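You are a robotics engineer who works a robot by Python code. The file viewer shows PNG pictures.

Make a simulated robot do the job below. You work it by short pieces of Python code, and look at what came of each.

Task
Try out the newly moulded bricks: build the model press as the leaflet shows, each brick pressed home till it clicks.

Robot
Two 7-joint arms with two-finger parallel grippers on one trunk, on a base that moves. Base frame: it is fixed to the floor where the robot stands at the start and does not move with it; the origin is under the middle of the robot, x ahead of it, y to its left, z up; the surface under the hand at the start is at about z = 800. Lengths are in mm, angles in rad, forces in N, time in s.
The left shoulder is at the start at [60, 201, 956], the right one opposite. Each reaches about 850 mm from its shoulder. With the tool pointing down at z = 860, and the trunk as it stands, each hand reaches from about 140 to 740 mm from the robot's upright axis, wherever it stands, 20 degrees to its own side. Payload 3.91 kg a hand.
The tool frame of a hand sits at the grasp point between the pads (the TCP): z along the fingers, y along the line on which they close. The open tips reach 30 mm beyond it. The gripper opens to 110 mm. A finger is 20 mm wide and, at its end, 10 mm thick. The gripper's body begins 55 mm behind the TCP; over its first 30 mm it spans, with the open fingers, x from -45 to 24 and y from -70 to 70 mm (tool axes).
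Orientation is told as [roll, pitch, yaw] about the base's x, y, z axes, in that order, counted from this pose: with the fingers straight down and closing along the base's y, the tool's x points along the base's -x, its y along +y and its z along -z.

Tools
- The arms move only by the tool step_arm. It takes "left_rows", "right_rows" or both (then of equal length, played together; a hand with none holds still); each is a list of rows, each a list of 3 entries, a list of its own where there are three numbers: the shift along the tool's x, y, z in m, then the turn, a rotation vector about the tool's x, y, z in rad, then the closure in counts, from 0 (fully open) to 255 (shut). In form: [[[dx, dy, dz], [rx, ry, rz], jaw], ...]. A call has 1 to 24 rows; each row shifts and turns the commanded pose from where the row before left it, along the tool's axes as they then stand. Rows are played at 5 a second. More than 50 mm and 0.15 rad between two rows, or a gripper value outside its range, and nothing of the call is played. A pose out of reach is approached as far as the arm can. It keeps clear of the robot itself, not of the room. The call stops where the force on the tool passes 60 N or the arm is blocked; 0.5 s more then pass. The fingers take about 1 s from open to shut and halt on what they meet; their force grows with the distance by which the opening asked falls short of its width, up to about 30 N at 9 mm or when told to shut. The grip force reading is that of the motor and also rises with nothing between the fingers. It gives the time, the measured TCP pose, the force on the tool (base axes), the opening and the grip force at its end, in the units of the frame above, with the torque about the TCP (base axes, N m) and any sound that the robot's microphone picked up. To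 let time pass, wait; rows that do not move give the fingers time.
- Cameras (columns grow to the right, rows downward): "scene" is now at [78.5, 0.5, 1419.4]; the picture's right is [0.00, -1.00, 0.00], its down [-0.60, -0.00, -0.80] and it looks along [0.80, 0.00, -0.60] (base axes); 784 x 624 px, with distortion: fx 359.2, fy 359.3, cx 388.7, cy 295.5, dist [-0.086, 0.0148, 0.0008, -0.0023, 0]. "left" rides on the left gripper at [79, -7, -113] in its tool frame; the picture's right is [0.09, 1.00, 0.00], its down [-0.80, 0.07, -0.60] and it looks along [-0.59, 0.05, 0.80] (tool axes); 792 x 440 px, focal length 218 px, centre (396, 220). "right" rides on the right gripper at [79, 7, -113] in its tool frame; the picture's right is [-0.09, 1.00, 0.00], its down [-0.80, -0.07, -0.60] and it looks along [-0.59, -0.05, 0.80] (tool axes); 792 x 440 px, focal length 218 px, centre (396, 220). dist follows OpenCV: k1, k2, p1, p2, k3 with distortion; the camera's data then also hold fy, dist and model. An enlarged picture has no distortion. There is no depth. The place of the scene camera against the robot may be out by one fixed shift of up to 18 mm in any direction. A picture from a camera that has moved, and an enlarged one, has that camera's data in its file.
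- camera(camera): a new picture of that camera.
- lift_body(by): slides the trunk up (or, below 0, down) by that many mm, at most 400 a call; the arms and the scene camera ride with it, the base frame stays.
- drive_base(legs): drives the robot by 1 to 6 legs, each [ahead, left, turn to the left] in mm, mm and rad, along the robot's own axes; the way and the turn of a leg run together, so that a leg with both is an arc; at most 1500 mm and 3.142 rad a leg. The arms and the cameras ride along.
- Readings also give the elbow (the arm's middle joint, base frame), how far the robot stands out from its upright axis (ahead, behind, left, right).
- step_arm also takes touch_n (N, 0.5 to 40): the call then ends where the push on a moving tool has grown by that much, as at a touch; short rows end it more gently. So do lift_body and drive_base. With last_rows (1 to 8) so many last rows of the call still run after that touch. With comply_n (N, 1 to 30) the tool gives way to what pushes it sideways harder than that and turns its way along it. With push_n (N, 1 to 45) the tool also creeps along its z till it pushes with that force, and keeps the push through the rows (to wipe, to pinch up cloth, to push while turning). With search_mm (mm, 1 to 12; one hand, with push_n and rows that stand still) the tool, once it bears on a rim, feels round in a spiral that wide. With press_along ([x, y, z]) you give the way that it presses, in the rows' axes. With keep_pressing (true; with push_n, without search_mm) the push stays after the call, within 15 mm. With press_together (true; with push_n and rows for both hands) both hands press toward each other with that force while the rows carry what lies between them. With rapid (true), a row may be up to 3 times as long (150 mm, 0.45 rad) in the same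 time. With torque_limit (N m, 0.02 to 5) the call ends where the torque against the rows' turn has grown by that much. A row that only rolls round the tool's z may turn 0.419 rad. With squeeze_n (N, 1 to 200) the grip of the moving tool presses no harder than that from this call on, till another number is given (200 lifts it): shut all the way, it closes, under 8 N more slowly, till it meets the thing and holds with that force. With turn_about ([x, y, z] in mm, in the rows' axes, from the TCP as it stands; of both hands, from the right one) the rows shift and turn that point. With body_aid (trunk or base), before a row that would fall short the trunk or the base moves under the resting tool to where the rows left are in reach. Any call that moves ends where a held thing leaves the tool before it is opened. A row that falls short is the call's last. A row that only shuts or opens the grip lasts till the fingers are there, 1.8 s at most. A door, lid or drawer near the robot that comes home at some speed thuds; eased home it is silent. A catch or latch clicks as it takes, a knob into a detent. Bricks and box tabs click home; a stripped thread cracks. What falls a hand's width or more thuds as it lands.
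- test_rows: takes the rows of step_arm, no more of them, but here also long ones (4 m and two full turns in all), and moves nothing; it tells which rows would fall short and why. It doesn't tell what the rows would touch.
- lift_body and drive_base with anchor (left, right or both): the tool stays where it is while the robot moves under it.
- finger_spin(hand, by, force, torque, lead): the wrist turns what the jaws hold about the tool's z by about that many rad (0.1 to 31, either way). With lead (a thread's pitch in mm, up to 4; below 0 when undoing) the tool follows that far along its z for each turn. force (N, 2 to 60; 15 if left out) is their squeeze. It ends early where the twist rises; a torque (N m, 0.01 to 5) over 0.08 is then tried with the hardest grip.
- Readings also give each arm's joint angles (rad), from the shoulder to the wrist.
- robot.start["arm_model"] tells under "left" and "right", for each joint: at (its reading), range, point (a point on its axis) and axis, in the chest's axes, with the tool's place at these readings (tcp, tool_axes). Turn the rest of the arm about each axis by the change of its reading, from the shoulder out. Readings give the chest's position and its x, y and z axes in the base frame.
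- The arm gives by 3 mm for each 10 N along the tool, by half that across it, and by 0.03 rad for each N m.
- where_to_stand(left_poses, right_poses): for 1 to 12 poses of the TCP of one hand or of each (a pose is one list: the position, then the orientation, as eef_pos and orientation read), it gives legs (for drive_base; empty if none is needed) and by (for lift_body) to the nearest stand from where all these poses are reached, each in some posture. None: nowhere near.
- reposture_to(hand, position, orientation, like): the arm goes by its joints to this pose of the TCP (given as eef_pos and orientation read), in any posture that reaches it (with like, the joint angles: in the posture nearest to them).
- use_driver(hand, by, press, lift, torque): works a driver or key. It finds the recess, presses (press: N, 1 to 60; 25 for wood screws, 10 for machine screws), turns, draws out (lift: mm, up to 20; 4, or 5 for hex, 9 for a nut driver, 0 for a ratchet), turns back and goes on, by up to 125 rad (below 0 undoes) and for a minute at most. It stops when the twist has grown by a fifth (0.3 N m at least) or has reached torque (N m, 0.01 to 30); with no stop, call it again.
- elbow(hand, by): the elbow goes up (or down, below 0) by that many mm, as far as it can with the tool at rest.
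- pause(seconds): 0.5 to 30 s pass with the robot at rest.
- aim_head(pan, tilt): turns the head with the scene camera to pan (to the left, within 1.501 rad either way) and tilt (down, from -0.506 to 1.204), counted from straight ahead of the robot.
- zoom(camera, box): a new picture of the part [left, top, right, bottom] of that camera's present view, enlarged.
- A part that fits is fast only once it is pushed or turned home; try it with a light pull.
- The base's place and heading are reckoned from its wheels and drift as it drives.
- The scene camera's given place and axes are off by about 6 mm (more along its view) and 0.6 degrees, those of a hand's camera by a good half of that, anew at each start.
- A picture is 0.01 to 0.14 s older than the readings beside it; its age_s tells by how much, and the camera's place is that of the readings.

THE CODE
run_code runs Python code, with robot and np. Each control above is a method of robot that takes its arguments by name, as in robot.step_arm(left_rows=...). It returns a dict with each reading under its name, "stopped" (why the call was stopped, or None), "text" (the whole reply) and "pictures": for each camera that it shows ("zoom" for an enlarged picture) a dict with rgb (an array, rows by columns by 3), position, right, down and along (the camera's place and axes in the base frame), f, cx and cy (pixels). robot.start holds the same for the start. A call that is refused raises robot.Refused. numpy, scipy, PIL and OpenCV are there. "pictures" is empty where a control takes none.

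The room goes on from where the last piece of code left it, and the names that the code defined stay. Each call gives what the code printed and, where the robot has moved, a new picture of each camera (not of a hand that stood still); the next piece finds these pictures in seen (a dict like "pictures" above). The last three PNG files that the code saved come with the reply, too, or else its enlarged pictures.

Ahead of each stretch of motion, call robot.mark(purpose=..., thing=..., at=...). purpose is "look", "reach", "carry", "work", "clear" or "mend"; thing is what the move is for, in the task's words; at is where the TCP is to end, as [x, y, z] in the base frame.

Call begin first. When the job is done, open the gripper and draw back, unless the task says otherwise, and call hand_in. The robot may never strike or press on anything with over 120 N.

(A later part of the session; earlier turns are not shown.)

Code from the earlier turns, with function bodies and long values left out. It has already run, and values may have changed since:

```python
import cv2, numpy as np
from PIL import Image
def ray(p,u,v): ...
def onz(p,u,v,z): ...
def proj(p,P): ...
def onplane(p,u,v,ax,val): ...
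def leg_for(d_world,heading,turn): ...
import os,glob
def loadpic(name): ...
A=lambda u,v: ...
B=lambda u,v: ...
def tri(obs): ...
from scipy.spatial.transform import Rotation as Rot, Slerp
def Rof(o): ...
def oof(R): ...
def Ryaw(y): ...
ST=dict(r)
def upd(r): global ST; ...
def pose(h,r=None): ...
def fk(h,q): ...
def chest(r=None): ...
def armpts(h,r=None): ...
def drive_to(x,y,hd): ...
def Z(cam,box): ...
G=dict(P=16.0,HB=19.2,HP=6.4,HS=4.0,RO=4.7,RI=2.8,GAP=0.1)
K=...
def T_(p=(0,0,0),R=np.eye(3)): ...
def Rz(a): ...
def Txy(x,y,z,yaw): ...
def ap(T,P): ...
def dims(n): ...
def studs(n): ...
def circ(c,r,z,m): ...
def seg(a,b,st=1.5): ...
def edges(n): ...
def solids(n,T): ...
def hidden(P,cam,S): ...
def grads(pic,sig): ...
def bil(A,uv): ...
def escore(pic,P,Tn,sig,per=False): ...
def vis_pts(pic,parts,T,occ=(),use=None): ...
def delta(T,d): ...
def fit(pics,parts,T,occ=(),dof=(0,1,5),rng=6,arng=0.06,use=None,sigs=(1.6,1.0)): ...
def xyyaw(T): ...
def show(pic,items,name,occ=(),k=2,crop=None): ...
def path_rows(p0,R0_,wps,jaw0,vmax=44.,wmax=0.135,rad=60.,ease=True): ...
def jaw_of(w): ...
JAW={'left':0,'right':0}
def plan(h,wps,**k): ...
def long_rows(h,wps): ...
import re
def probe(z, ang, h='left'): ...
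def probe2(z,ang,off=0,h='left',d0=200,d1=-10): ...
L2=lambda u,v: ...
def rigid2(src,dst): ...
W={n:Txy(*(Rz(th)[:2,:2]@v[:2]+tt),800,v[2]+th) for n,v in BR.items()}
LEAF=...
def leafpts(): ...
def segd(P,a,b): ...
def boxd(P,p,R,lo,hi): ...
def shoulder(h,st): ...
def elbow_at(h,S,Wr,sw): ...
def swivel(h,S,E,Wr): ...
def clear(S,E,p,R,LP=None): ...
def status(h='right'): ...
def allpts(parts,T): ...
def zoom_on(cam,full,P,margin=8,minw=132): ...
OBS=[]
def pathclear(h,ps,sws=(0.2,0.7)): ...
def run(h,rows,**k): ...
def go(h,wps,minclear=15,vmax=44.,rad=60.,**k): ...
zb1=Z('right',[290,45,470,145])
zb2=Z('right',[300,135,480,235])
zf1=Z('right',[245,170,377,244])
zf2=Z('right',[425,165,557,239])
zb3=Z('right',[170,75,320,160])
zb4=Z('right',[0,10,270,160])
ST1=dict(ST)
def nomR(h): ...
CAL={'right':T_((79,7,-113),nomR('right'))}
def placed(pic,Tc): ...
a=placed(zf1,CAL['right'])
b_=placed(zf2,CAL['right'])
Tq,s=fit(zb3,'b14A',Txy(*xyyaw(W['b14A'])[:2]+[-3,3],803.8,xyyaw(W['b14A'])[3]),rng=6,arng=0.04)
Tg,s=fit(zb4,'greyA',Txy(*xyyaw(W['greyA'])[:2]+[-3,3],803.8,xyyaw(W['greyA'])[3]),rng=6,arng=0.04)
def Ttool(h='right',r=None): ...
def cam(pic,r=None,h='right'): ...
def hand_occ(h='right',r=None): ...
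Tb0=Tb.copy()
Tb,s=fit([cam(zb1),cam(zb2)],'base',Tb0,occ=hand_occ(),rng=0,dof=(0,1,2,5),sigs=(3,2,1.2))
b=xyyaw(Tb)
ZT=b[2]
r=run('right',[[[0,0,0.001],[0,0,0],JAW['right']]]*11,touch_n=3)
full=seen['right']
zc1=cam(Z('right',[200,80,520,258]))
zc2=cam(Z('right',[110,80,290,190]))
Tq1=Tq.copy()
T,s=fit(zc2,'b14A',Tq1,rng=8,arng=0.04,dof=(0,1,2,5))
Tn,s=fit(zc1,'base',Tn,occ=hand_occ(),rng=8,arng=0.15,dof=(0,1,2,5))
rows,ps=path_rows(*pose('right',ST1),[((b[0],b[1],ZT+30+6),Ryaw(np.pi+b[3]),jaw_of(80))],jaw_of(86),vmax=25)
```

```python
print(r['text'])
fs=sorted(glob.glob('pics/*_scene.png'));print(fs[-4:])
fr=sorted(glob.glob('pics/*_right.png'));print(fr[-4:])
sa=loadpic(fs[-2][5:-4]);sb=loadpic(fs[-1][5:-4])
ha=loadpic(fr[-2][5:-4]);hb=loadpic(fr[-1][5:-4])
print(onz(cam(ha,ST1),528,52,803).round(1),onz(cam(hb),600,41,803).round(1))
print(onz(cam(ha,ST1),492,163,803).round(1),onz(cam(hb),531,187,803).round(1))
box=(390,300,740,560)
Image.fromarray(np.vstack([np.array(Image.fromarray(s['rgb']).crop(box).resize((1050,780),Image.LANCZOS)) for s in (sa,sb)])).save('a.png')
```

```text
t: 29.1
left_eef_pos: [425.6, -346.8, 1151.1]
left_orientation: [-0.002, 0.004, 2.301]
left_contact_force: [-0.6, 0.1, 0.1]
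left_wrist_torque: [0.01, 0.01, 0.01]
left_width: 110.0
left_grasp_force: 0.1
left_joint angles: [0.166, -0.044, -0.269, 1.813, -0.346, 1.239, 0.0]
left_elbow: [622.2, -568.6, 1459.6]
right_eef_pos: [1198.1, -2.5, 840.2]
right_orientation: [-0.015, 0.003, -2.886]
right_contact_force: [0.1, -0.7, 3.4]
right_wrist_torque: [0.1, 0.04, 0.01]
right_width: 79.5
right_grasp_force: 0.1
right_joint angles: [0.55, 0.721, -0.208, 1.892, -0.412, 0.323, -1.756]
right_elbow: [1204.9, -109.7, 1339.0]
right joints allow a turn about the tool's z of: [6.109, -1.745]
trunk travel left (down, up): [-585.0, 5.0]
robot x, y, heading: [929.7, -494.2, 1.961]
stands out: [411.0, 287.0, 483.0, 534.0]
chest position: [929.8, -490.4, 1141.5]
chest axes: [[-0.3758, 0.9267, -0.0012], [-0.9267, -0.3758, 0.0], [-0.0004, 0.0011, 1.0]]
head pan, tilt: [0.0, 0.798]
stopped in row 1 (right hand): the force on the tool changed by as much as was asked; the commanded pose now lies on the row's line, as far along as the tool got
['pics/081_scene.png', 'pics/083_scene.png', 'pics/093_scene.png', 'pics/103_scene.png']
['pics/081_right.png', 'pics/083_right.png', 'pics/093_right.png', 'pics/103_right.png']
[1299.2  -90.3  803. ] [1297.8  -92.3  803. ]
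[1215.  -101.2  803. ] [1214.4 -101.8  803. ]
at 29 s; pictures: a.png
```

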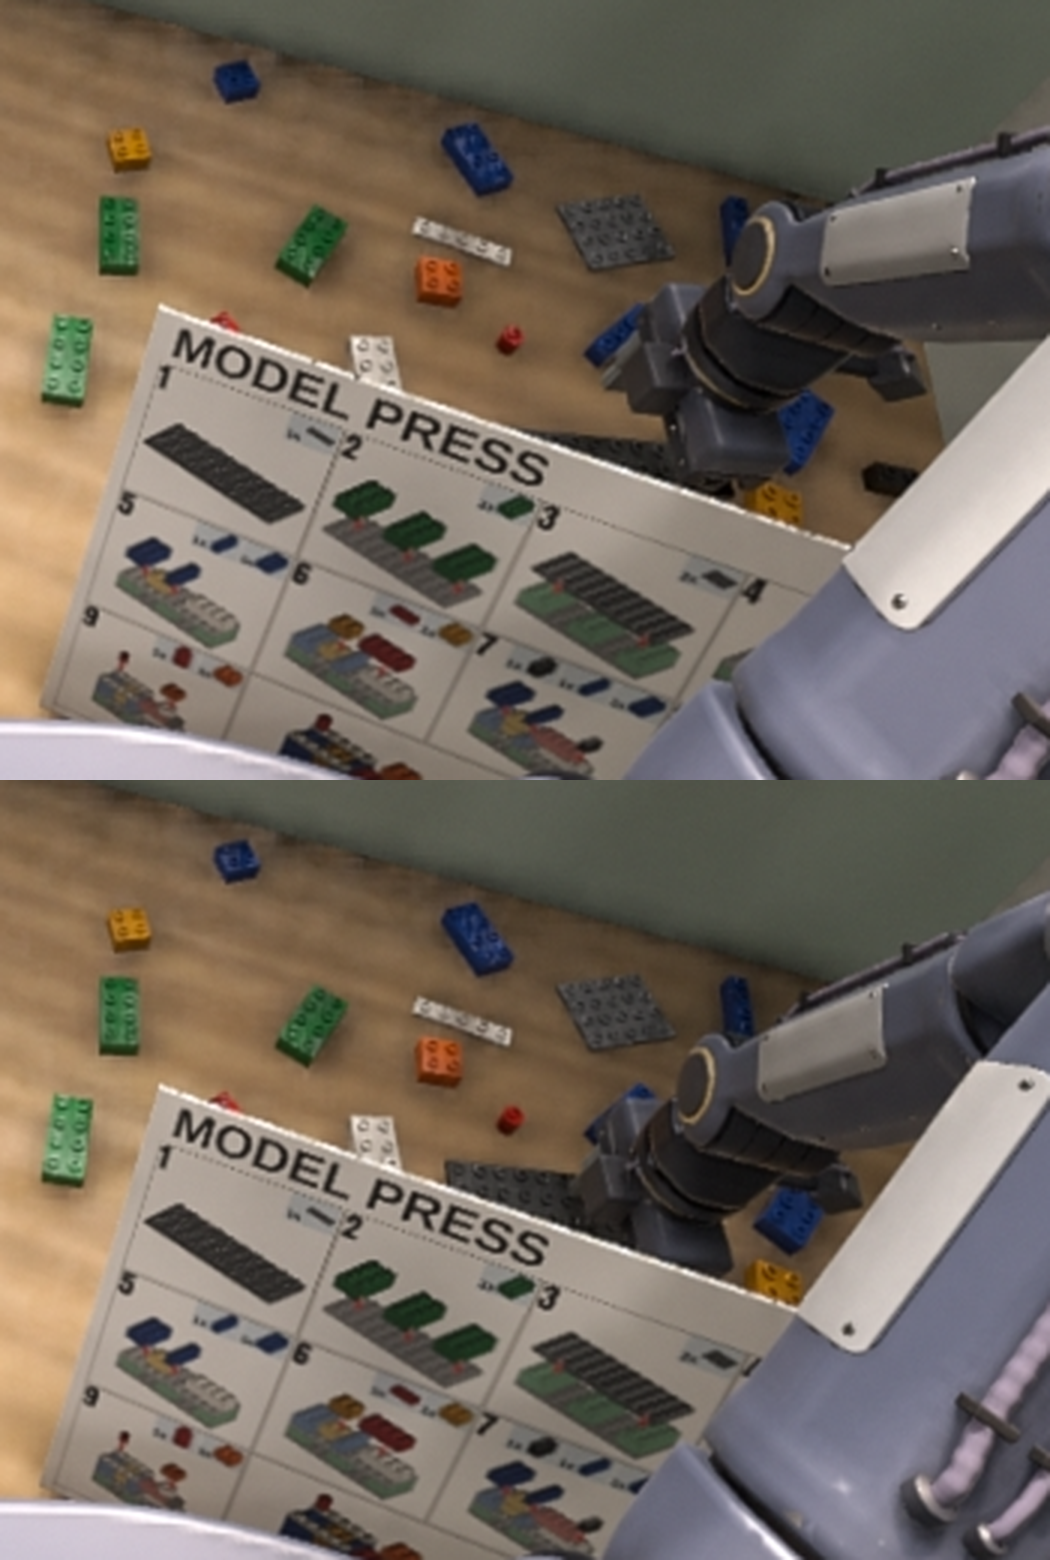

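```python
Tn[:3,3]-=16*Tn[:3,0]
Tn,s=fit(zc1,'base',Tn,occ=hand_occ(),rng=0,dof=(0,1,2,5),sigs=(2,1.2));b=xyyaw(Tn);print(b.round(3),s)
p,R=pose('right')
robot.mark(purpose='mend',thing='base plate',at=[b[0],b[1],852])
r=go('right',[(p+[0,0,16],R,JAW['right']),((b[0],b[1],854),Ryaw(np.pi+b[3]),jaw_of(78))],vmax=12,rad=8)
status()
def look(parts,T,h='right',rng=5,arng=0.04,dof=(0,1,2,5),occ=(),name='a.png',margin=10,pic=None):
    if pic is None:
        full=cam(dict(rgb=np.zeros((440,792,3),np.uint8),f=218.,cx=396.,cy=220.),h=h)
        P=allpts(parts,T);uv=proj(full,P);
        lo=np.clip(uv.min(0)-margin,0,[792,262]);hi=np.clip(uv.max(0)+margin,0,[792,262]);c=(lo+hi)/2
        bw=min(max(hi[0]-lo[0],(hi[1]-lo[1])*1.8,132),792);bh=bw/1.8;c=np.clip(c,[bw/2,bh/2],[792-bw/2,440-bh/2])
        pic=cam(Z(h,[c[0]-bw/2,c[1]-bh/2,c[0]+bw/2,c[1]+bh/2]),h=h)
    oc=hand_occ(h)+list(occ)
    T2,s=fit(pic,parts,T,occ=oc,rng=rng,arng=arng,dof=dof,sigs=(2,1.2))
    if name: show(pic,[(parts,T2)],name,occ=oc,k=1 if name!='big.png' else 2)
    return T2,s,pic
np.set_printoptions(suppress=True,precision=3,linewidth=160)
Tn,s,pic=look('base',Tn);print(xyyaw(Tn),s, ap(np.linalg.inv(Ttool()),Tn[:3,3]))
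```

```text
[1.172866e+03 2.291700e+01 8.006610e+02 2.490000e-01] 0.4799211989502068
6 rows {'up': 125, 'fore': 44, 'wrist': 80, 'body': 73, 'cam': 133, 'fing': 29} every row is in reach
>> None ["right joints allow a turn about the tool's z of: [5.934, -1.745]"]
right t 30.8 tcp [1175.9   21.7  851.1] ori [0.011, -0.002, -2.889] F [0.2, 0.0, -0.1] w 78.6 gf 0.1 
  q [0.48, 0.73, -0.19, 1.817, -0.389, 0.438, -1.707] swivel 0.16 chest z 1140.2 {'up': 135, 'fore': 85, 'wrist': 109, 'body': 104, 'cam': 160, 'fing': 54}
Traceback (most recent call last):
  File "code35", line 19, in <module>
    Tn,s,pic=look('base',Tn);print(xyyaw(Tn),s, ap(np.linalg.inv(Ttool()),Tn[:3,3]))
             ~~~~^^^^^^^^^^^
  File "code35", line 9, in look
    full=cam(dict(rgb=np.zeros((440,792,3),np.uint8),f=218.,cx=396.,cy=220.),h=h)
  File "code32", line 5, in cam
    q=placed(pic,Ttool(h,r)@CAL[h]);q['given']=(pic['position'],pic['along']);return q
                                                ~~~^^^^^^^^^^^^
KeyError: 'position'
at 31 s; pictures: scene, right
```

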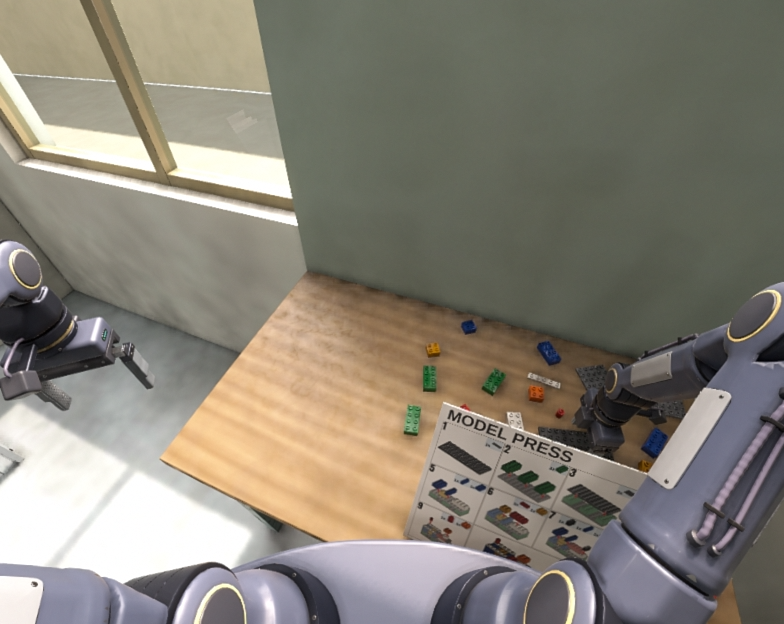

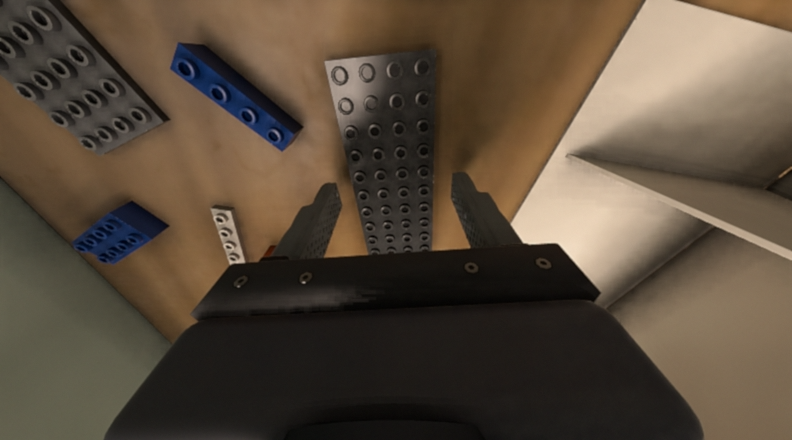

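```python
def cam(pic,r=None,h='right'):
    q=placed(pic,Ttool(h,r)@CAL[h]);q['given']=(pic.get('position'),pic.get('along'));return q
def run(h,rows,**k):
    r=None
    for i in range(0,len(rows),24):
        r=upd(robot.step_arm(**{h+'_rows':rows[i:i+24]},**k));JAW[h]=rows[min(i+23,len(rows)-1)][2]
        extra=[l for l in r['text'].split('\n') if not re.match(r'(t:|left_|right_|trunk|robot x|stands|chest|head|\w+ joints allow)',l)]
        if r['stopped'] or extra: print('>>',extra or r['stopped'])
        if r['stopped']: break
    return r
Tn,s,pic=look('base',Tn);print(xyyaw(Tn),s, ap(np.linalg.inv(Ttool()),Tn[:3,3]))
b=xyyaw(Tn);ZT=b[2]
assert s>0.42 and abs(ZT-800)<4
robot.mark(purpose='reach',thing='base plate',at=[b[0],b[1],ZT+30.5])
r=go('right',[((b[0],b[1],ZT+30+3),Ryaw(np.pi+b[3]),JAW['right'])],vmax=8)
status()
if abs(ST['right_contact_force'][2])<2.5:
    r=run('right',[[[0,0,0.001],[0,0,0],JAW['right']]]*7,touch_n=3)
    status()
Tn,s,pic=look('base',Tn,rng=3,name='b.png');print(xyyaw(Tn),s, ap(np.linalg.inv(Ttool()),Tn[:3,3]))
```

```text
[1174.076   22.745  799.211    0.249] 0.4492480773880855 [-1.401 -2.039 51.873]
4 rows {'up': 114, 'fore': 60, 'wrist': 109, 'body': 94, 'cam': 152, 'fing': 51} every row is in reach
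right t 31.9 tcp [1171.5   22.8  833.3] ori [0.004, -0.003, -2.895] F [-1.3, 0.1, -0.2] w 78.6 gf 0.1 
  q [0.487, 0.784, -0.194, 1.799, -0.393, 0.394, -1.691] swivel 0.15 chest z 1140.2 {'up': 127, 'fore': 81, 'wrist': 110, 'body': 96, 'cam': 153, 'fing': 51}
>> ["stopped in row 6 (right hand): the force on the tool changed by as much as was asked; the commanded pose now lies on the row's line, as far along as the tool got"]
right t 33.7 tcp [1172.1   22.6  830.1] ori [0.004, -0.001, -2.895] F [0.3, -0.5, 0.0] w 78.6 gf 0.2 
  q [0.487, 0.791, -0.195, 1.801, -0.394, 0.386, -1.688] swivel 0.15 chest z 1140.2 {'up': 126, 'fore': 80, 'wrist': 111, 'body': 93, 'cam': 152, 'fing': 51}
[1173.693   22.967  799.945    0.249] 0.4525564304985275 [ 1.665 -0.088 30.154]
at 34 s; pictures: scene, right, a.png, b.png
```

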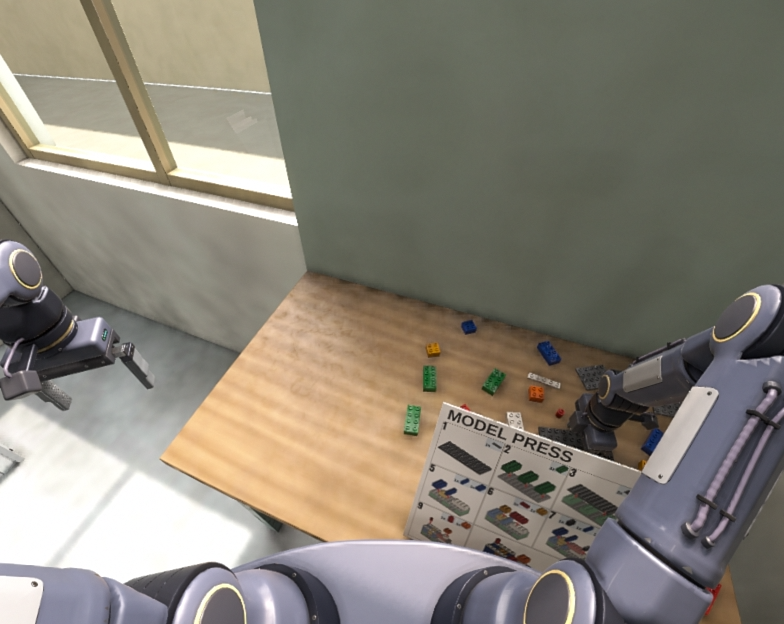

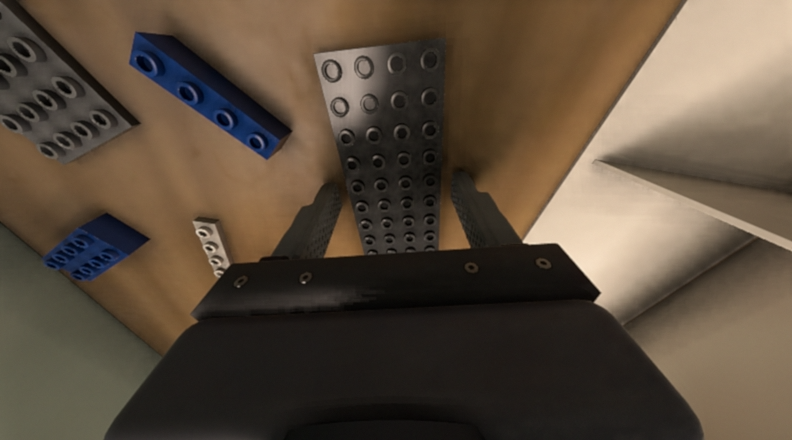

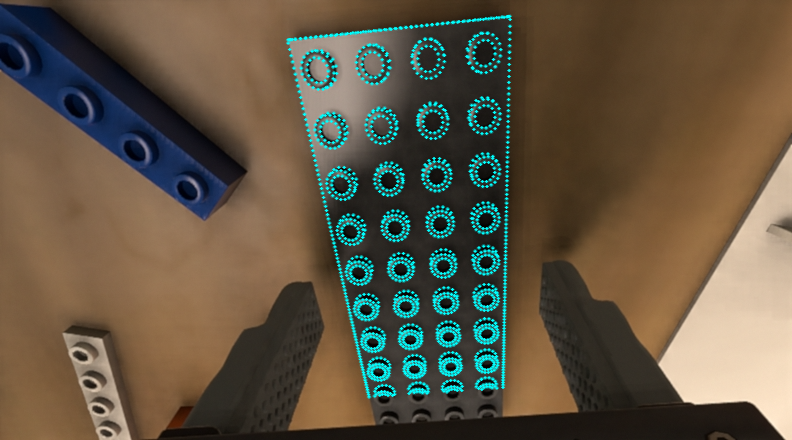

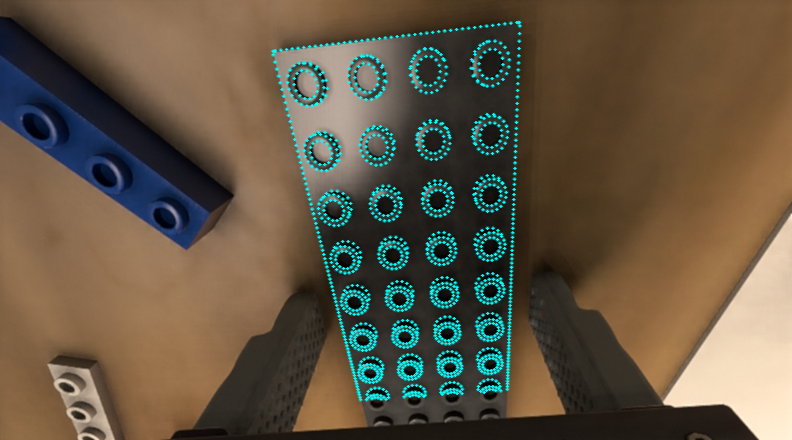

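```python
def grip(width,h='right',dz=0.0,n=2):
    j=min(255,jaw_of(width-12))
    return run(h,[[[0,0,dz/1000],[0,0,0],j]]+[[[0,0,0],[0,0,0],j]]*(n-1))
robot.mark(purpose='reach',thing='base plate',at=[1173,23,830.7])
r=grip(64,dz=-0.6,n=3);status()
SITE=np.array([680.,-215.])
p,R=pose('right')
wps=[(p+[0,0,75],R,JAW['right']),((790,10,935),Ryaw(np.pi+0.05),JAW['right']),((690,-90,925),Ryaw(np.pi),JAW['right']),((SITE[0],SITE[1],850),Ryaw(np.pi),JAW['right'])]
rows,ps=plan('right',wps,rad=70);print(len(rows),pathclear('right',ps,(0.1,0.7)))
Tn,s,pic=look('base',Tn,rng=2,name='b.png',dof=range(6));print(xyyaw(Tn),s);print((np.linalg.inv(Ttool())@Tn))
```

```text
right t 34.8 tcp [1172.3   19.9  830.5] ori [0.006, -0.003, -2.895] F [-0.1, 0.5, -0.5] w 62.5 gf 29.8 
  q [0.489, 0.789, -0.195, 1.803, -0.394, 0.384, -1.689] swivel 0.15 chest z 1140.2 {'up': 126, 'fore': 79, 'wrist': 109, 'body': 92, 'cam': 150, 'fing': 48}
19 {'up': 111, 'fore': 67, 'wrist': 99, 'body': 83, 'cam': 75, 'fing': 52}
[1173.714   20.198  800.284    0.246] 0.44373425543276124
[[ 1.     0.001 -0.002  1.535]
 [ 0.001 -1.     0.006 -0.125]
 [-0.002 -0.006 -1.    30.211]
 [ 0.     0.     0.     1.   ]]
at 35 s; pictures: scene, right, b.png
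```

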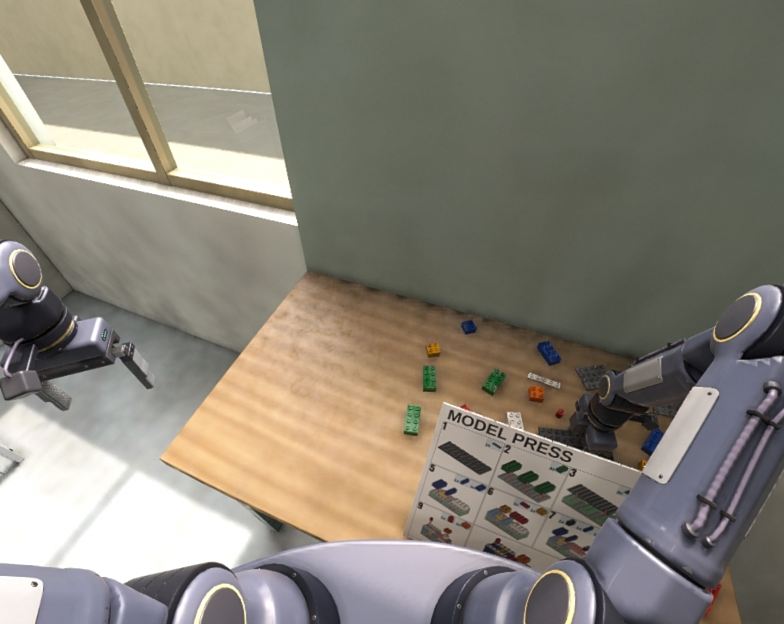

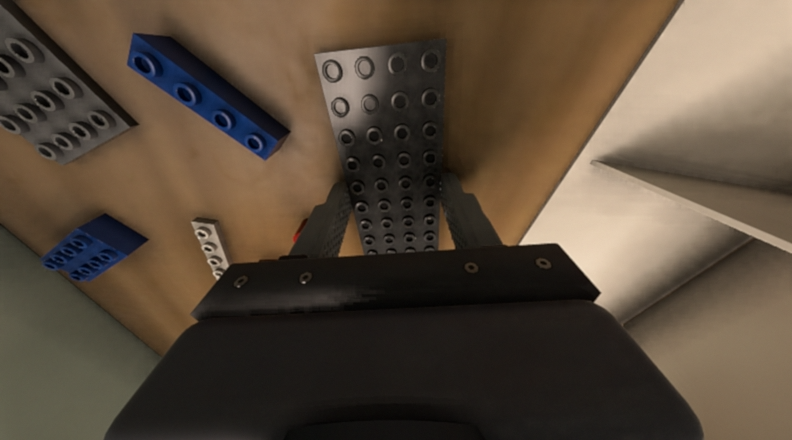

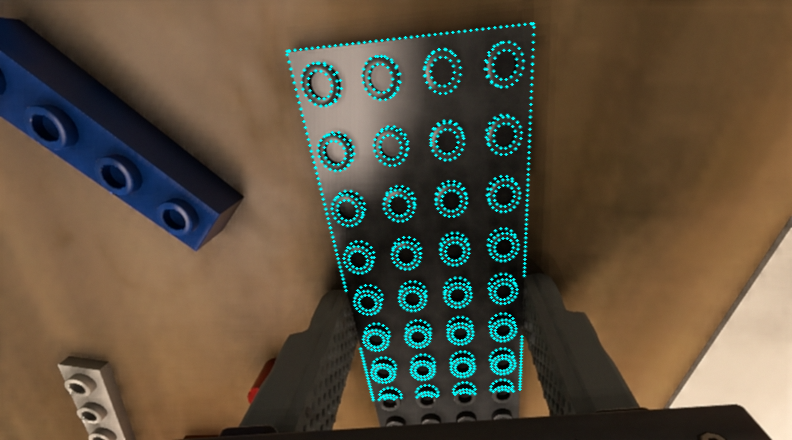

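```python
HELD=np.linalg.inv(Ttool())@Tn
robot.mark(purpose='carry',thing='base plate',at=[SITE[0],SITE[1],830.5])
wps[-1]=((SITE[0],SITE[1],842),Ryaw(np.pi),JAW['right'])
wps.insert(3,((SITE[0],SITE[1],885),Ryaw(np.pi),JAW['right']))
r=go('right',wps,rad=70);status()
Tn,s,pic=look('base',Ttool()@HELD,rng=2,name='b.png',dof=range(6));print(xyyaw(Tn),s);print((np.linalg.inv(Ttool())@Tn))
```

```text
20 rows {'up': 108, 'fore': 67, 'wrist': 99, 'body': 83, 'cam': 75, 'fing': 52} every row is in reach
right t 40.0 tcp [ 680.9 -212.3  836.8] ori [-0.007, 0.001, -3.142] F [-0.9, 0.5, -0.6] w 62.5 gf 30.1 
  q [-0.899, 1.286, -0.185, 1.625, -0.134, 0.497, -0.237] swivel 0.06 chest z 1139.6 {'up': 168, 'fore': 136, 'wrist': 151, 'body': 169, 'cam': 97, 'fing': 189}
[ 682.428 -211.929  806.496    0.   ] 0.44574783958425257
[[ 1.    -0.001 -0.001  1.498]
 [-0.001 -1.     0.001 -0.159]
 [-0.001 -0.001 -1.    30.307]
 [ 0.     0.     0.     1.   ]]
at 40 s; pictures: scene, right, b.png
```

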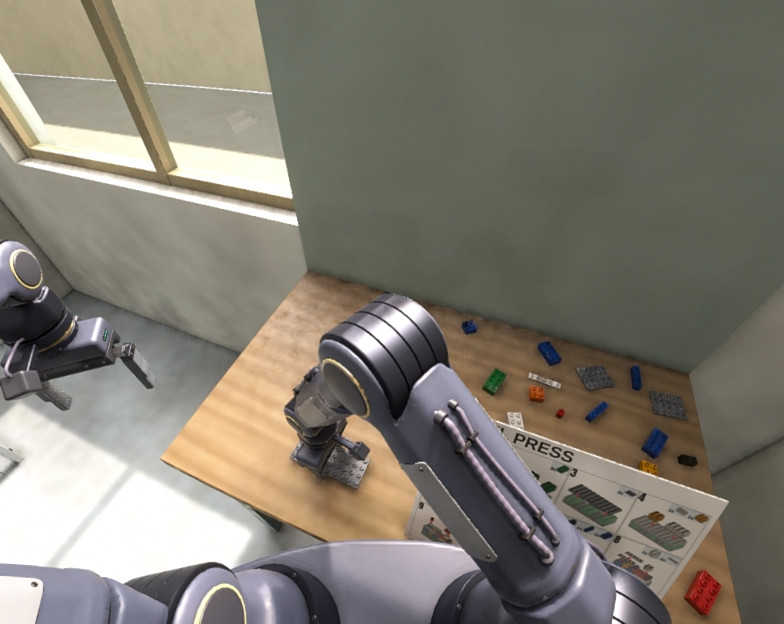

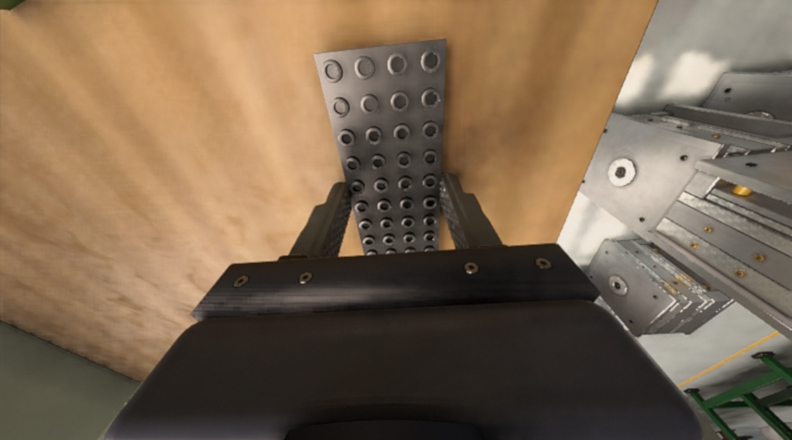

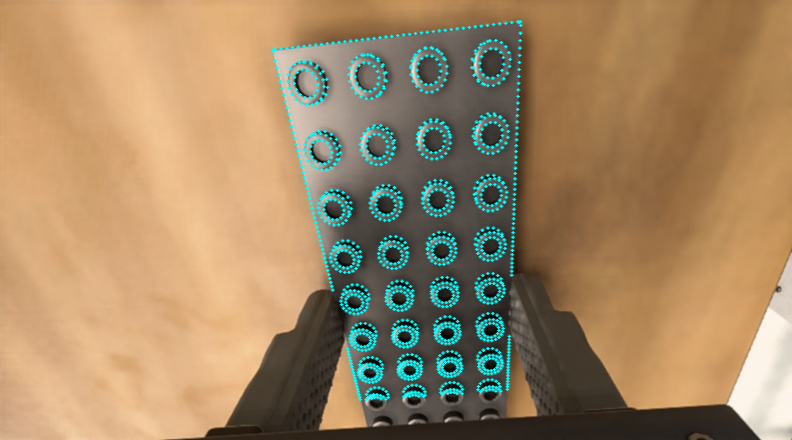

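```python
p,R=pose('right')
rv=Rot.from_matrix(R.T@Ryaw(np.pi)).as_rotvec()
r=run('right',[[[0,0,0.003],rv.tolist(),JAW['right']]]+[[[0,0,0.0012],[0,0,0],JAW['right']]]*8,touch_n=3);status()
robot.mark(purpose='clear',thing='base plate',at=[680,-213,900])
j=jaw_of(80)
r=run('right',[[[0,0,0],[0,0,0],j]]*2);status()
Tn,s,pic=look('base',Ttool()@HELD,rng=2,name='b.png');print(xyyaw(Tn),s);print(ap(np.linalg.inv(Ttool()),Tn[:3,3]))
TM=Tn.copy()
for n in ('g1','g2','g3'): print(n,xyyaw(W[n]))
g=xyyaw(W['g1'])
for yaw in (g[3]+np.pi/2+np.pi,g[3]+np.pi,g[3]+np.pi/2):
    print(round(np.degrees(yaw)),pathclear('right',[(np.array([g[0],g[1],z]),Ryaw(yaw)) for z in (836,860,900)],(0.05,0.3)))
```

```text
>> ["stopped in row 8 (right hand): the force on the tool changed by as much as was asked; the commanded pose now lies on the row's line, as far along as the tool got"]
right t 42.2 tcp [ 680.2 -211.6  830.3] ori [-0.003, -0.001, -3.141] F [0.3, -1.1, -0.9] w 62.5 gf 29.2 
  q [-0.894, 1.304, -0.183, 1.613, -0.134, 0.487, -0.237] swivel 0.06 chest z 1139.6 {'up': 167, 'fore': 134, 'wrist': 152, 'body': 170, 'cam': 98, 'fing': 190}
right t 43.5 tcp [ 678.5 -212.8  829.9] ori [-0.003, 0.001, -3.141] F [0.6, -0.1, 0.1] w 79.4 gf 0.1 
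  q [-0.895, 1.307, -0.182, 1.611, -0.134, 0.49, -0.236] swivel 0.06 chest z 1139.6 {'up': 167, 'fore': 136, 'wrist': 154, 'body': 172, 'cam': 100, 'fing': 191}
[ 680.838 -212.113  799.5      0.   ] 0.4416072963414084
[ 2.308 -0.595 30.404]
g1 [815.369 -64.283 800.     -1.352]
g2 [816.756  55.047 800.     -1.243]
g3 [968.618 107.268 800.     -1.859]
193 {'up': 126, 'fore': 24, 'wrist': 47, 'body': 43, 'cam': 63, 'fing': 42}
103 {'up': 126, 'fore': 24, 'wrist': 47, 'body': 72, 'cam': 18, 'fing': 30}
13 {'up': 126, 'fore': 24, 'wrist': 47, 'body': 43, 'cam': 124, 'fing': 42}
at 43 s; pictures: scene, right, b.png
```

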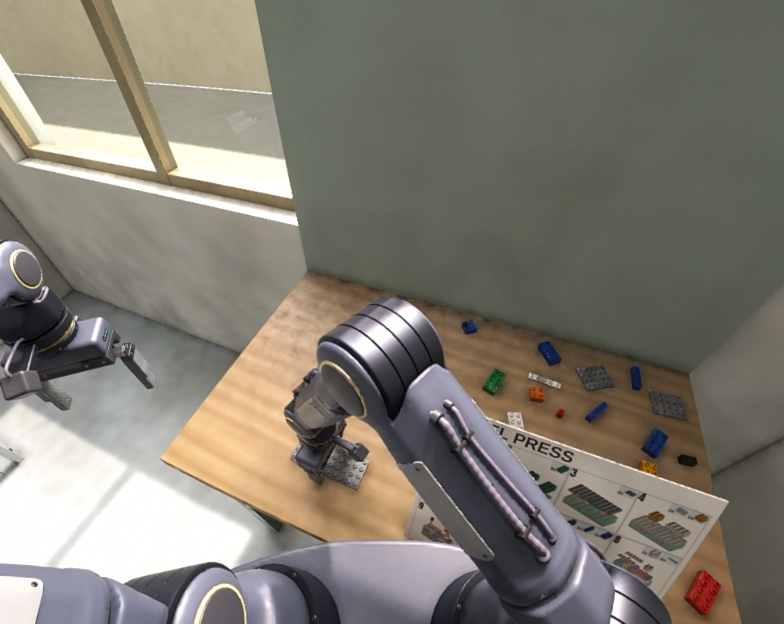

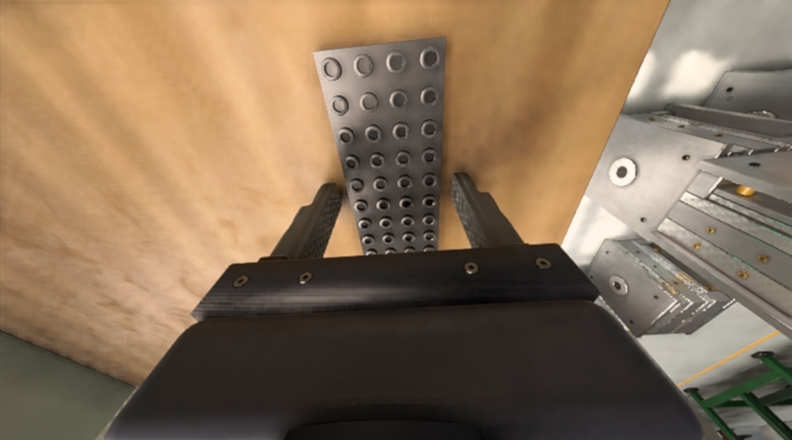

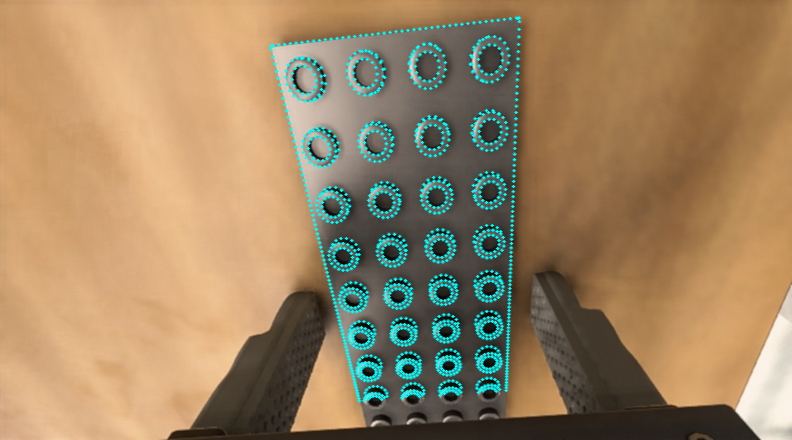

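```python
h81=loadpic('081_right');s81=loadpic('081_scene');l81=loadpic('081_left')
st81=OBS[0]['st']
print(tri([(cam(h81,st81),461,67),(s81,444,403)]),onz(cam(h81,st81),461,67,1064),onz(cam(h81,st81),421,84,803))
# re-express the brick map with the calibrated camera
for o in OBS:
    pc=cam(o['pic'],o['st']);T=o['T'].copy();T[:3,3]=onz(pc,*proj(o['pic'],T[:3,3]+[0,0,15])[0],815)-[0,0,15];W[o['n']]=T
for n in ('g1','g2','g3','b14A','greyA'): print(n,xyyaw(W[n]))
def near_yaw(a,ref,per=np.pi): return a+per*np.round((ref-a)/per)
g=xyyaw(W['g1']);yw=near_yaw(g[3]+np.pi/2,np.pi)
p,R=pose('right')
robot.mark(purpose='reach',thing='first green 2x4',at=[g[0],g[1],837])
r=go('right',[(p+[0,0,55],R,JAW['right']),((760,-90,900),Ryaw(yw),jaw_of(86)),((g[0],g[1],875),Ryaw(yw),jaw_of(86))],rad=50);status()
T,s,pic=look('g1',W['g1'],rng=6);print(xyyaw(T),s,ap(np.linalg.inv(Ttool()),T[:3,3]))
```

```text
(array([ 981.107, -189.664, 1126.206]), [105.6, 105.6]) [ 877.178 -133.009 1064.   ] [884.89  -91.778 803.   ]
g1 [813.67  -60.157 800.     -1.352]
g2 [815.061  58.642 800.     -1.243]
g3 [966.234 110.472 800.     -1.859]
b14A [1214.748  120.899  800.      -2.184]
greyA [1211.577  225.82   800.       0.526]
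8 rows {'up': 108, 'fore': 39, 'wrist': 51, 'body': 57, 'cam': 42, 'fing': 60} every row is in reach
right t 46.0 tcp [815.8 -59.2 876.6] ori [0.004, 0.003, -2.923] F [0.5, -0.1, -0.3] w 85.5 gf 0.0 
  q [-0.436, 1.005, -0.188, 1.768, -0.356, 0.52, -0.757] swivel 0.17 chest z 1139.6 {'up': 146, 'fore': 42, 'wrist': 51, 'body': 58, 'cam': 79, 'fing': 60}
[813.701 -60.982 800.274  -1.351] 0.48371875131052683 [-2.664  0.979 76.322]
at 46 s; pictures: scene, right, a.png
```

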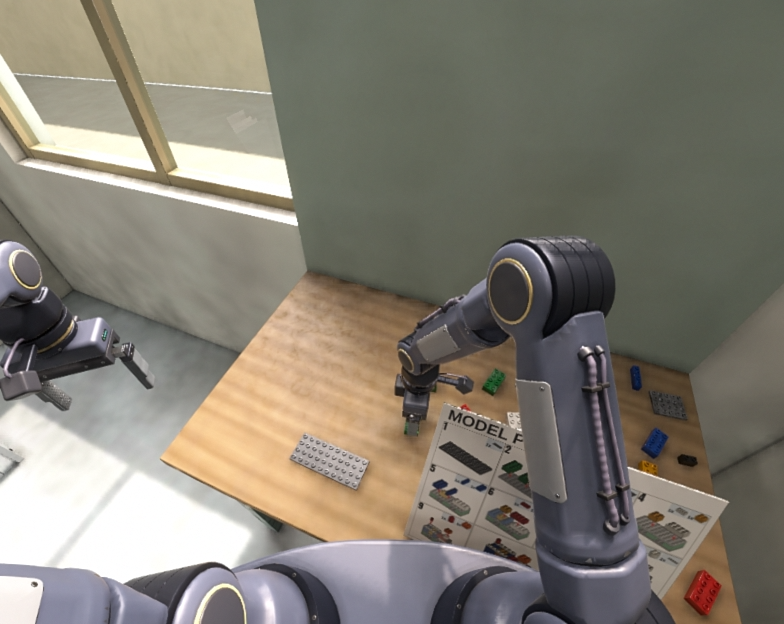

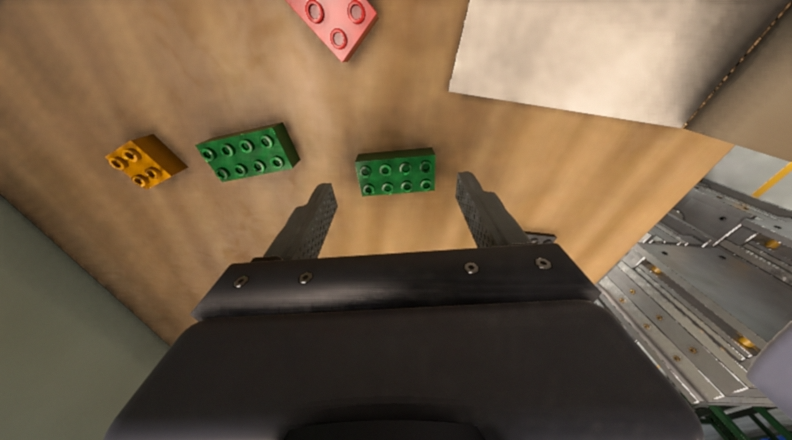

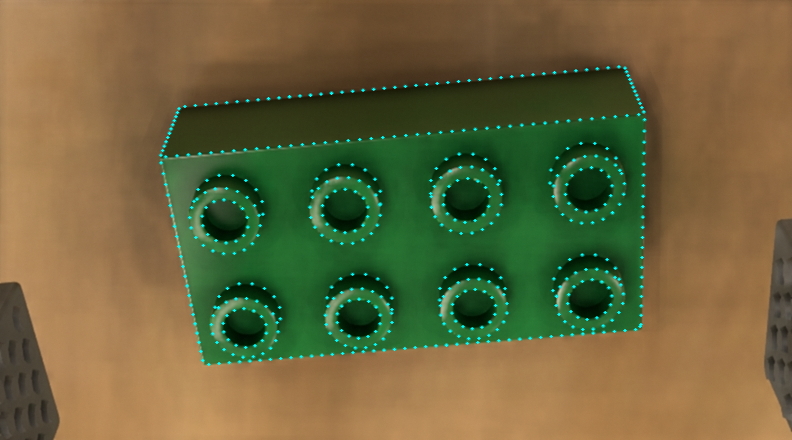

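```python
LEAF['TL'][0]=877;LEAF['BL'][0]=877
def pick(n,T,yw,width,tip=7.0,off=(0,0),dof=(0,1,2,5),label=None):
    """descend from hover, verify, grip"""
    global HELD
    Rg=Ryaw(yw);tgt=T[:3,3]+[0,0,30+tip]+Rg@np.array([off[0],off[1],0])
    robot.mark(purpose='reach',thing=label or n,at=tgt.round(1).tolist())
    go('right',[(tgt,Rg,JAW['right'])],vmax=16,minclear=12)
    T2,s,pic=look(n,T,rng=3,arng=0.02,name='a.png',dof=dof)
    e=ap(np.linalg.inv(Ttool()),T2[:3,3]);print('before grip',e,round(s,3),'F',ST['right_contact_force'])
    assert s>0.36 and abs(e[0]+off[0])<3.5 and abs(e[1]+off[1])<4 and abs(e[2]-30-tip)<2.5 and abs(ST['right_contact_force'][2])<4,'check'
    grip(width);
    T3=T2.copy();T3[:3,3]-=Ttool()[:3,1]*e[1]
    T3,s,pic=look(n,T3,rng=3,arng=0.04,name='b.png',dof=dof);HELD=np.linalg.inv(Ttool())@T3
    print('held',HELD[:3,3],round(s,3),'w',ST['right_width'],'gf',ST['right_grasp_force'])
    assert abs(ST['right_width']-width+1.5)<2.5,'width'
g=xyyaw(T);pick('g1',T,near_yaw(g[3]+np.pi/2,np.pi),64,label='first green 2x4');status()
```

```text
4 rows {'up': 93, 'fore': 26, 'wrist': 49, 'body': 61, 'cam': 83, 'fing': 41} every row is in reach
before grip [ 2.656  0.658 37.58 ] 0.457 F [-0.5, 0.2, 0.0]
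held [ 2.577 -0.04  37.936] 0.461 w 62.4 gf 29.8
right t 48.4 tcp [812.1 -60.7 837.3] ori [0.003, -0.004, -2.922] F [-0.5, -0.1, -0.1] w 62.4 gf 29.8 
  q [-0.417, 1.108, -0.192, 1.731, -0.365, 0.449, -0.745] swivel 0.16 chest z 1141.3 {'up': 136, 'fore': 27, 'wrist': 52, 'body': 76, 'cam': 86, 'fing': 42}
at 48 s; pictures: scene, right, a.png, b.png
```

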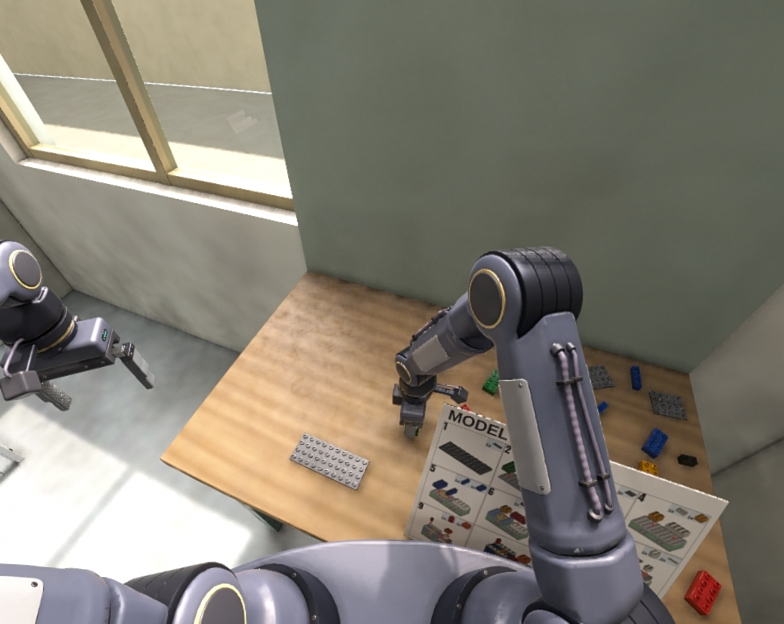

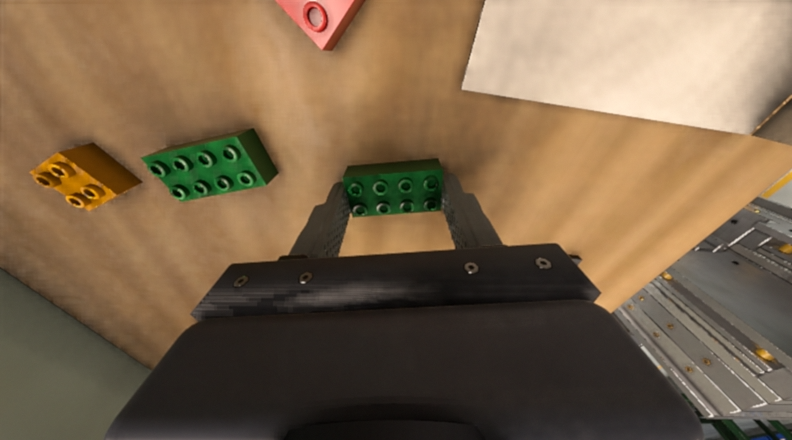

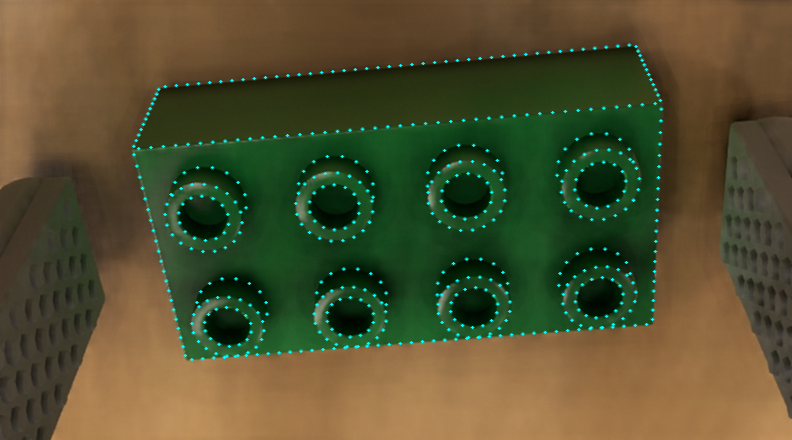

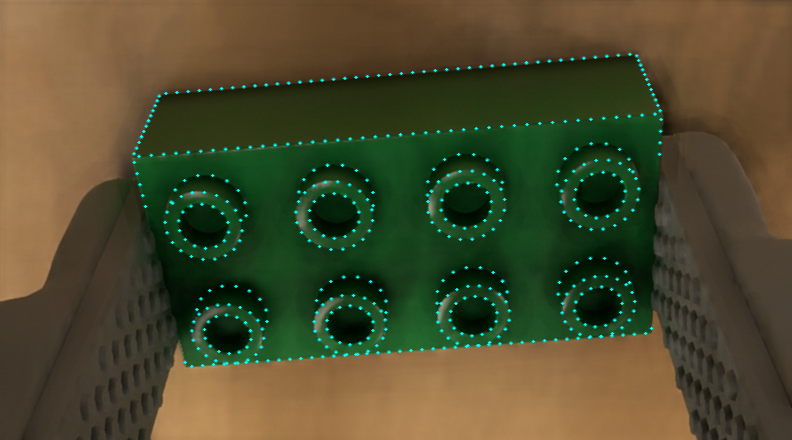

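```python
Z1=6.4;Z2=Z1+19.2;Z3=Z2+6.4;Z4=Z3+19.2;Z5=Z4+19.2
def at(i,j,z,yaw=0): return Txy((i-4.5)*16,(j-1.5)*16,z,yaw)
H=np.pi/2
SLOT={'g1':at(.5,1.5,Z1,H),'g2':at(4.5,1.5,Z1,H),'g3':at(8.5,1.5,Z1,H),'greyA':at(2,1.5,Z2),'greyB':at(7,1.5,Z2),
'yelA':at(2.5,1.5,Z3),'white':at(7.5,1.5,Z3),'b24A':at(.5,1.5,Z3,H),'b14A':at(4,1.5,Z3,H),'yelB':at(2.5,1.5,Z4),'red':at(6.5,1.5,Z4),
'b24B':at(.5,1.5,Z4,H),'b14B':at(4,1.5,Z4,H),'black':at(9,1.5,Z4,H),'w15A':at(2,0,Z5),'w15B':at(2,3,Z5),'whr':at(7.5,1.5,Z5),'redr':at(0,3,Z5+6.4),'orange':at(7.5,1.5,Z5+19.2)}
MODEL=[('base',np.eye(4))]
def tool_for(n,h,yref):
    sym=8 if K[n][:2]==(1,1) else 4 if K[n][0]==K[n][1] else 2
    best=None
    for k in range(sym):
        T=T_((0,0,h))@TM@SLOT[n]@Txy(0,0,0,k*2*np.pi/sym)@np.linalg.inv(HELD)
        e=abs((oof(T[:3,:3])[2]-yref+np.pi)%(2*np.pi)-np.pi)
        if best is None or e<best[0]: best=(e,T)
    return best[1]
def zoom_pts(P,margin=8,h='right',vmax=262):
    full=cam(dict(rgb=np.zeros((440,792,3),np.uint8),f=218.,cx=396.,cy=220.),h=h);uv=proj(full,P)
    lo=np.clip(uv.min(0)-margin,0,[792,vmax]);hi=np.clip(uv.max(0)+margin,0,[792,vmax]);c=(lo+hi)/2
    bw=min(max(hi[0]-lo[0],(hi[1]-lo[1])*1.8,132),792);bh=bw/1.8;c=np.clip(c,[bw/2,bh/2],[792-bw/2,440-bh/2])
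    return cam(Z(h,[c[0]-bw/2,c[1]-bh/2,c[0]+bw/2,c[1]+bh/2]),h=h)
def measure(n,yref,rng=4,held_dof=range(6),refit=True,tag='a'):
    """fit held part and model in the hand's pictures"""
    global HELD,TM
    Th=Ttool()@HELD;oc=hand_occ()
    pz=zoom_pts(allpts(n,Th),margin=22);pw=zoom_pts(np.vstack([allpts(MODEL,TM),allpts(n,Th)]))
    sh=0
    if refit:
        Th,sh=fit(pz,n,Th,occ=oc,rng=0,dof=held_dof,sigs=(3,2,1.2));HELD=np.linalg.inv(Ttool())@Th
    oc2=oc+solids(n,Th)
    T,s=fit(pw,MODEL,TM,occ=oc2,rng=rng,arng=0.02,dof=(0,1,2,5),sigs=(1.5,))
    T,s=fit([pw,pz],MODEL,T,occ=oc2,rng=0,dof=(0,1,2,5),sigs=(1.5,1.1));TM=T
    show(pw,[(MODEL,TM),(n,Th)],'t1.png',occ=oc,k=1);show(pz,[(MODEL,TM),(n,Th)],'t2.png',occ=oc,k=1)
    Image.fromarray(np.hstack([np.array(Image.open('t1.png')),np.array(Image.open('t2.png'))])).save(tag+'.png');os.remove('t1.png');os.remove('t2.png')
    Tt=tool_for(n,0,yref);goal=Tt@HELD;E=np.linalg.inv(goal)@Th
    e=np.concatenate([Th[:3,3]-goal[:3,3],Rot.from_matrix(Th[:3,:3]@goal[:3,:3].T).as_rotvec()])
    print('model',xyyaw(TM),round(s,3),'held',HELD[:3,3],round(sh,3),'| off seat',e[:3].round(2),e[3:].round(4))
    return e,s
def move_to(T,vmax=10,**k):
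    rows,ps=path_rows(*pose('right'),[(T[:3,3],T[:3,:3],JAW['right'])],JAW['right'],vmax=vmax)
    return run('right',rows,**k)
n='g1';Tt=tool_for(n,26,np.pi);p,R=pose('right');J=JAW['right']
robot.mark(purpose='carry',thing='first green 2x4',at=tool_for(n,4.5,np.pi)[:3,3].round(1).tolist())
r=go('right',[(p+[-8,4,62],R,J),(Tt[:3,3]+[0,0,35],Tt[:3,:3],J),(Tt[:3,3],Tt[:3,:3],J)],rad=45);status()
e,s=measure(n,np.pi)
```

```text
10 rows {'up': 101, 'fore': 34, 'wrist': 53, 'body': 56, 'cam': 40, 'fing': 51} every row is in reach
right t 51.0 tcp [ 614.9 -215.5  870.8] ori [-0.007, -0.002, -3.133] F [-1.2, -0.3, 0.2] w 62.4 gf 29.9 
  q [-0.929, 1.321, -0.148, 1.37, -0.127, 0.723, -0.213] swivel 0.08 chest z 1141.1 {'up': 169, 'fore': 177, 'wrist': 215, 'body': 232, 'cam': 160, 'fing': 252}
model [ 682.341 -213.144  800.243    0.003] 0.398 held [ 2.42  -0.172 37.898] 0.512 | off seat [-1.08 -1.68 26.42] [0.005 0.011 0.001]
at 51 s; pictures: scene, right, a.png
```

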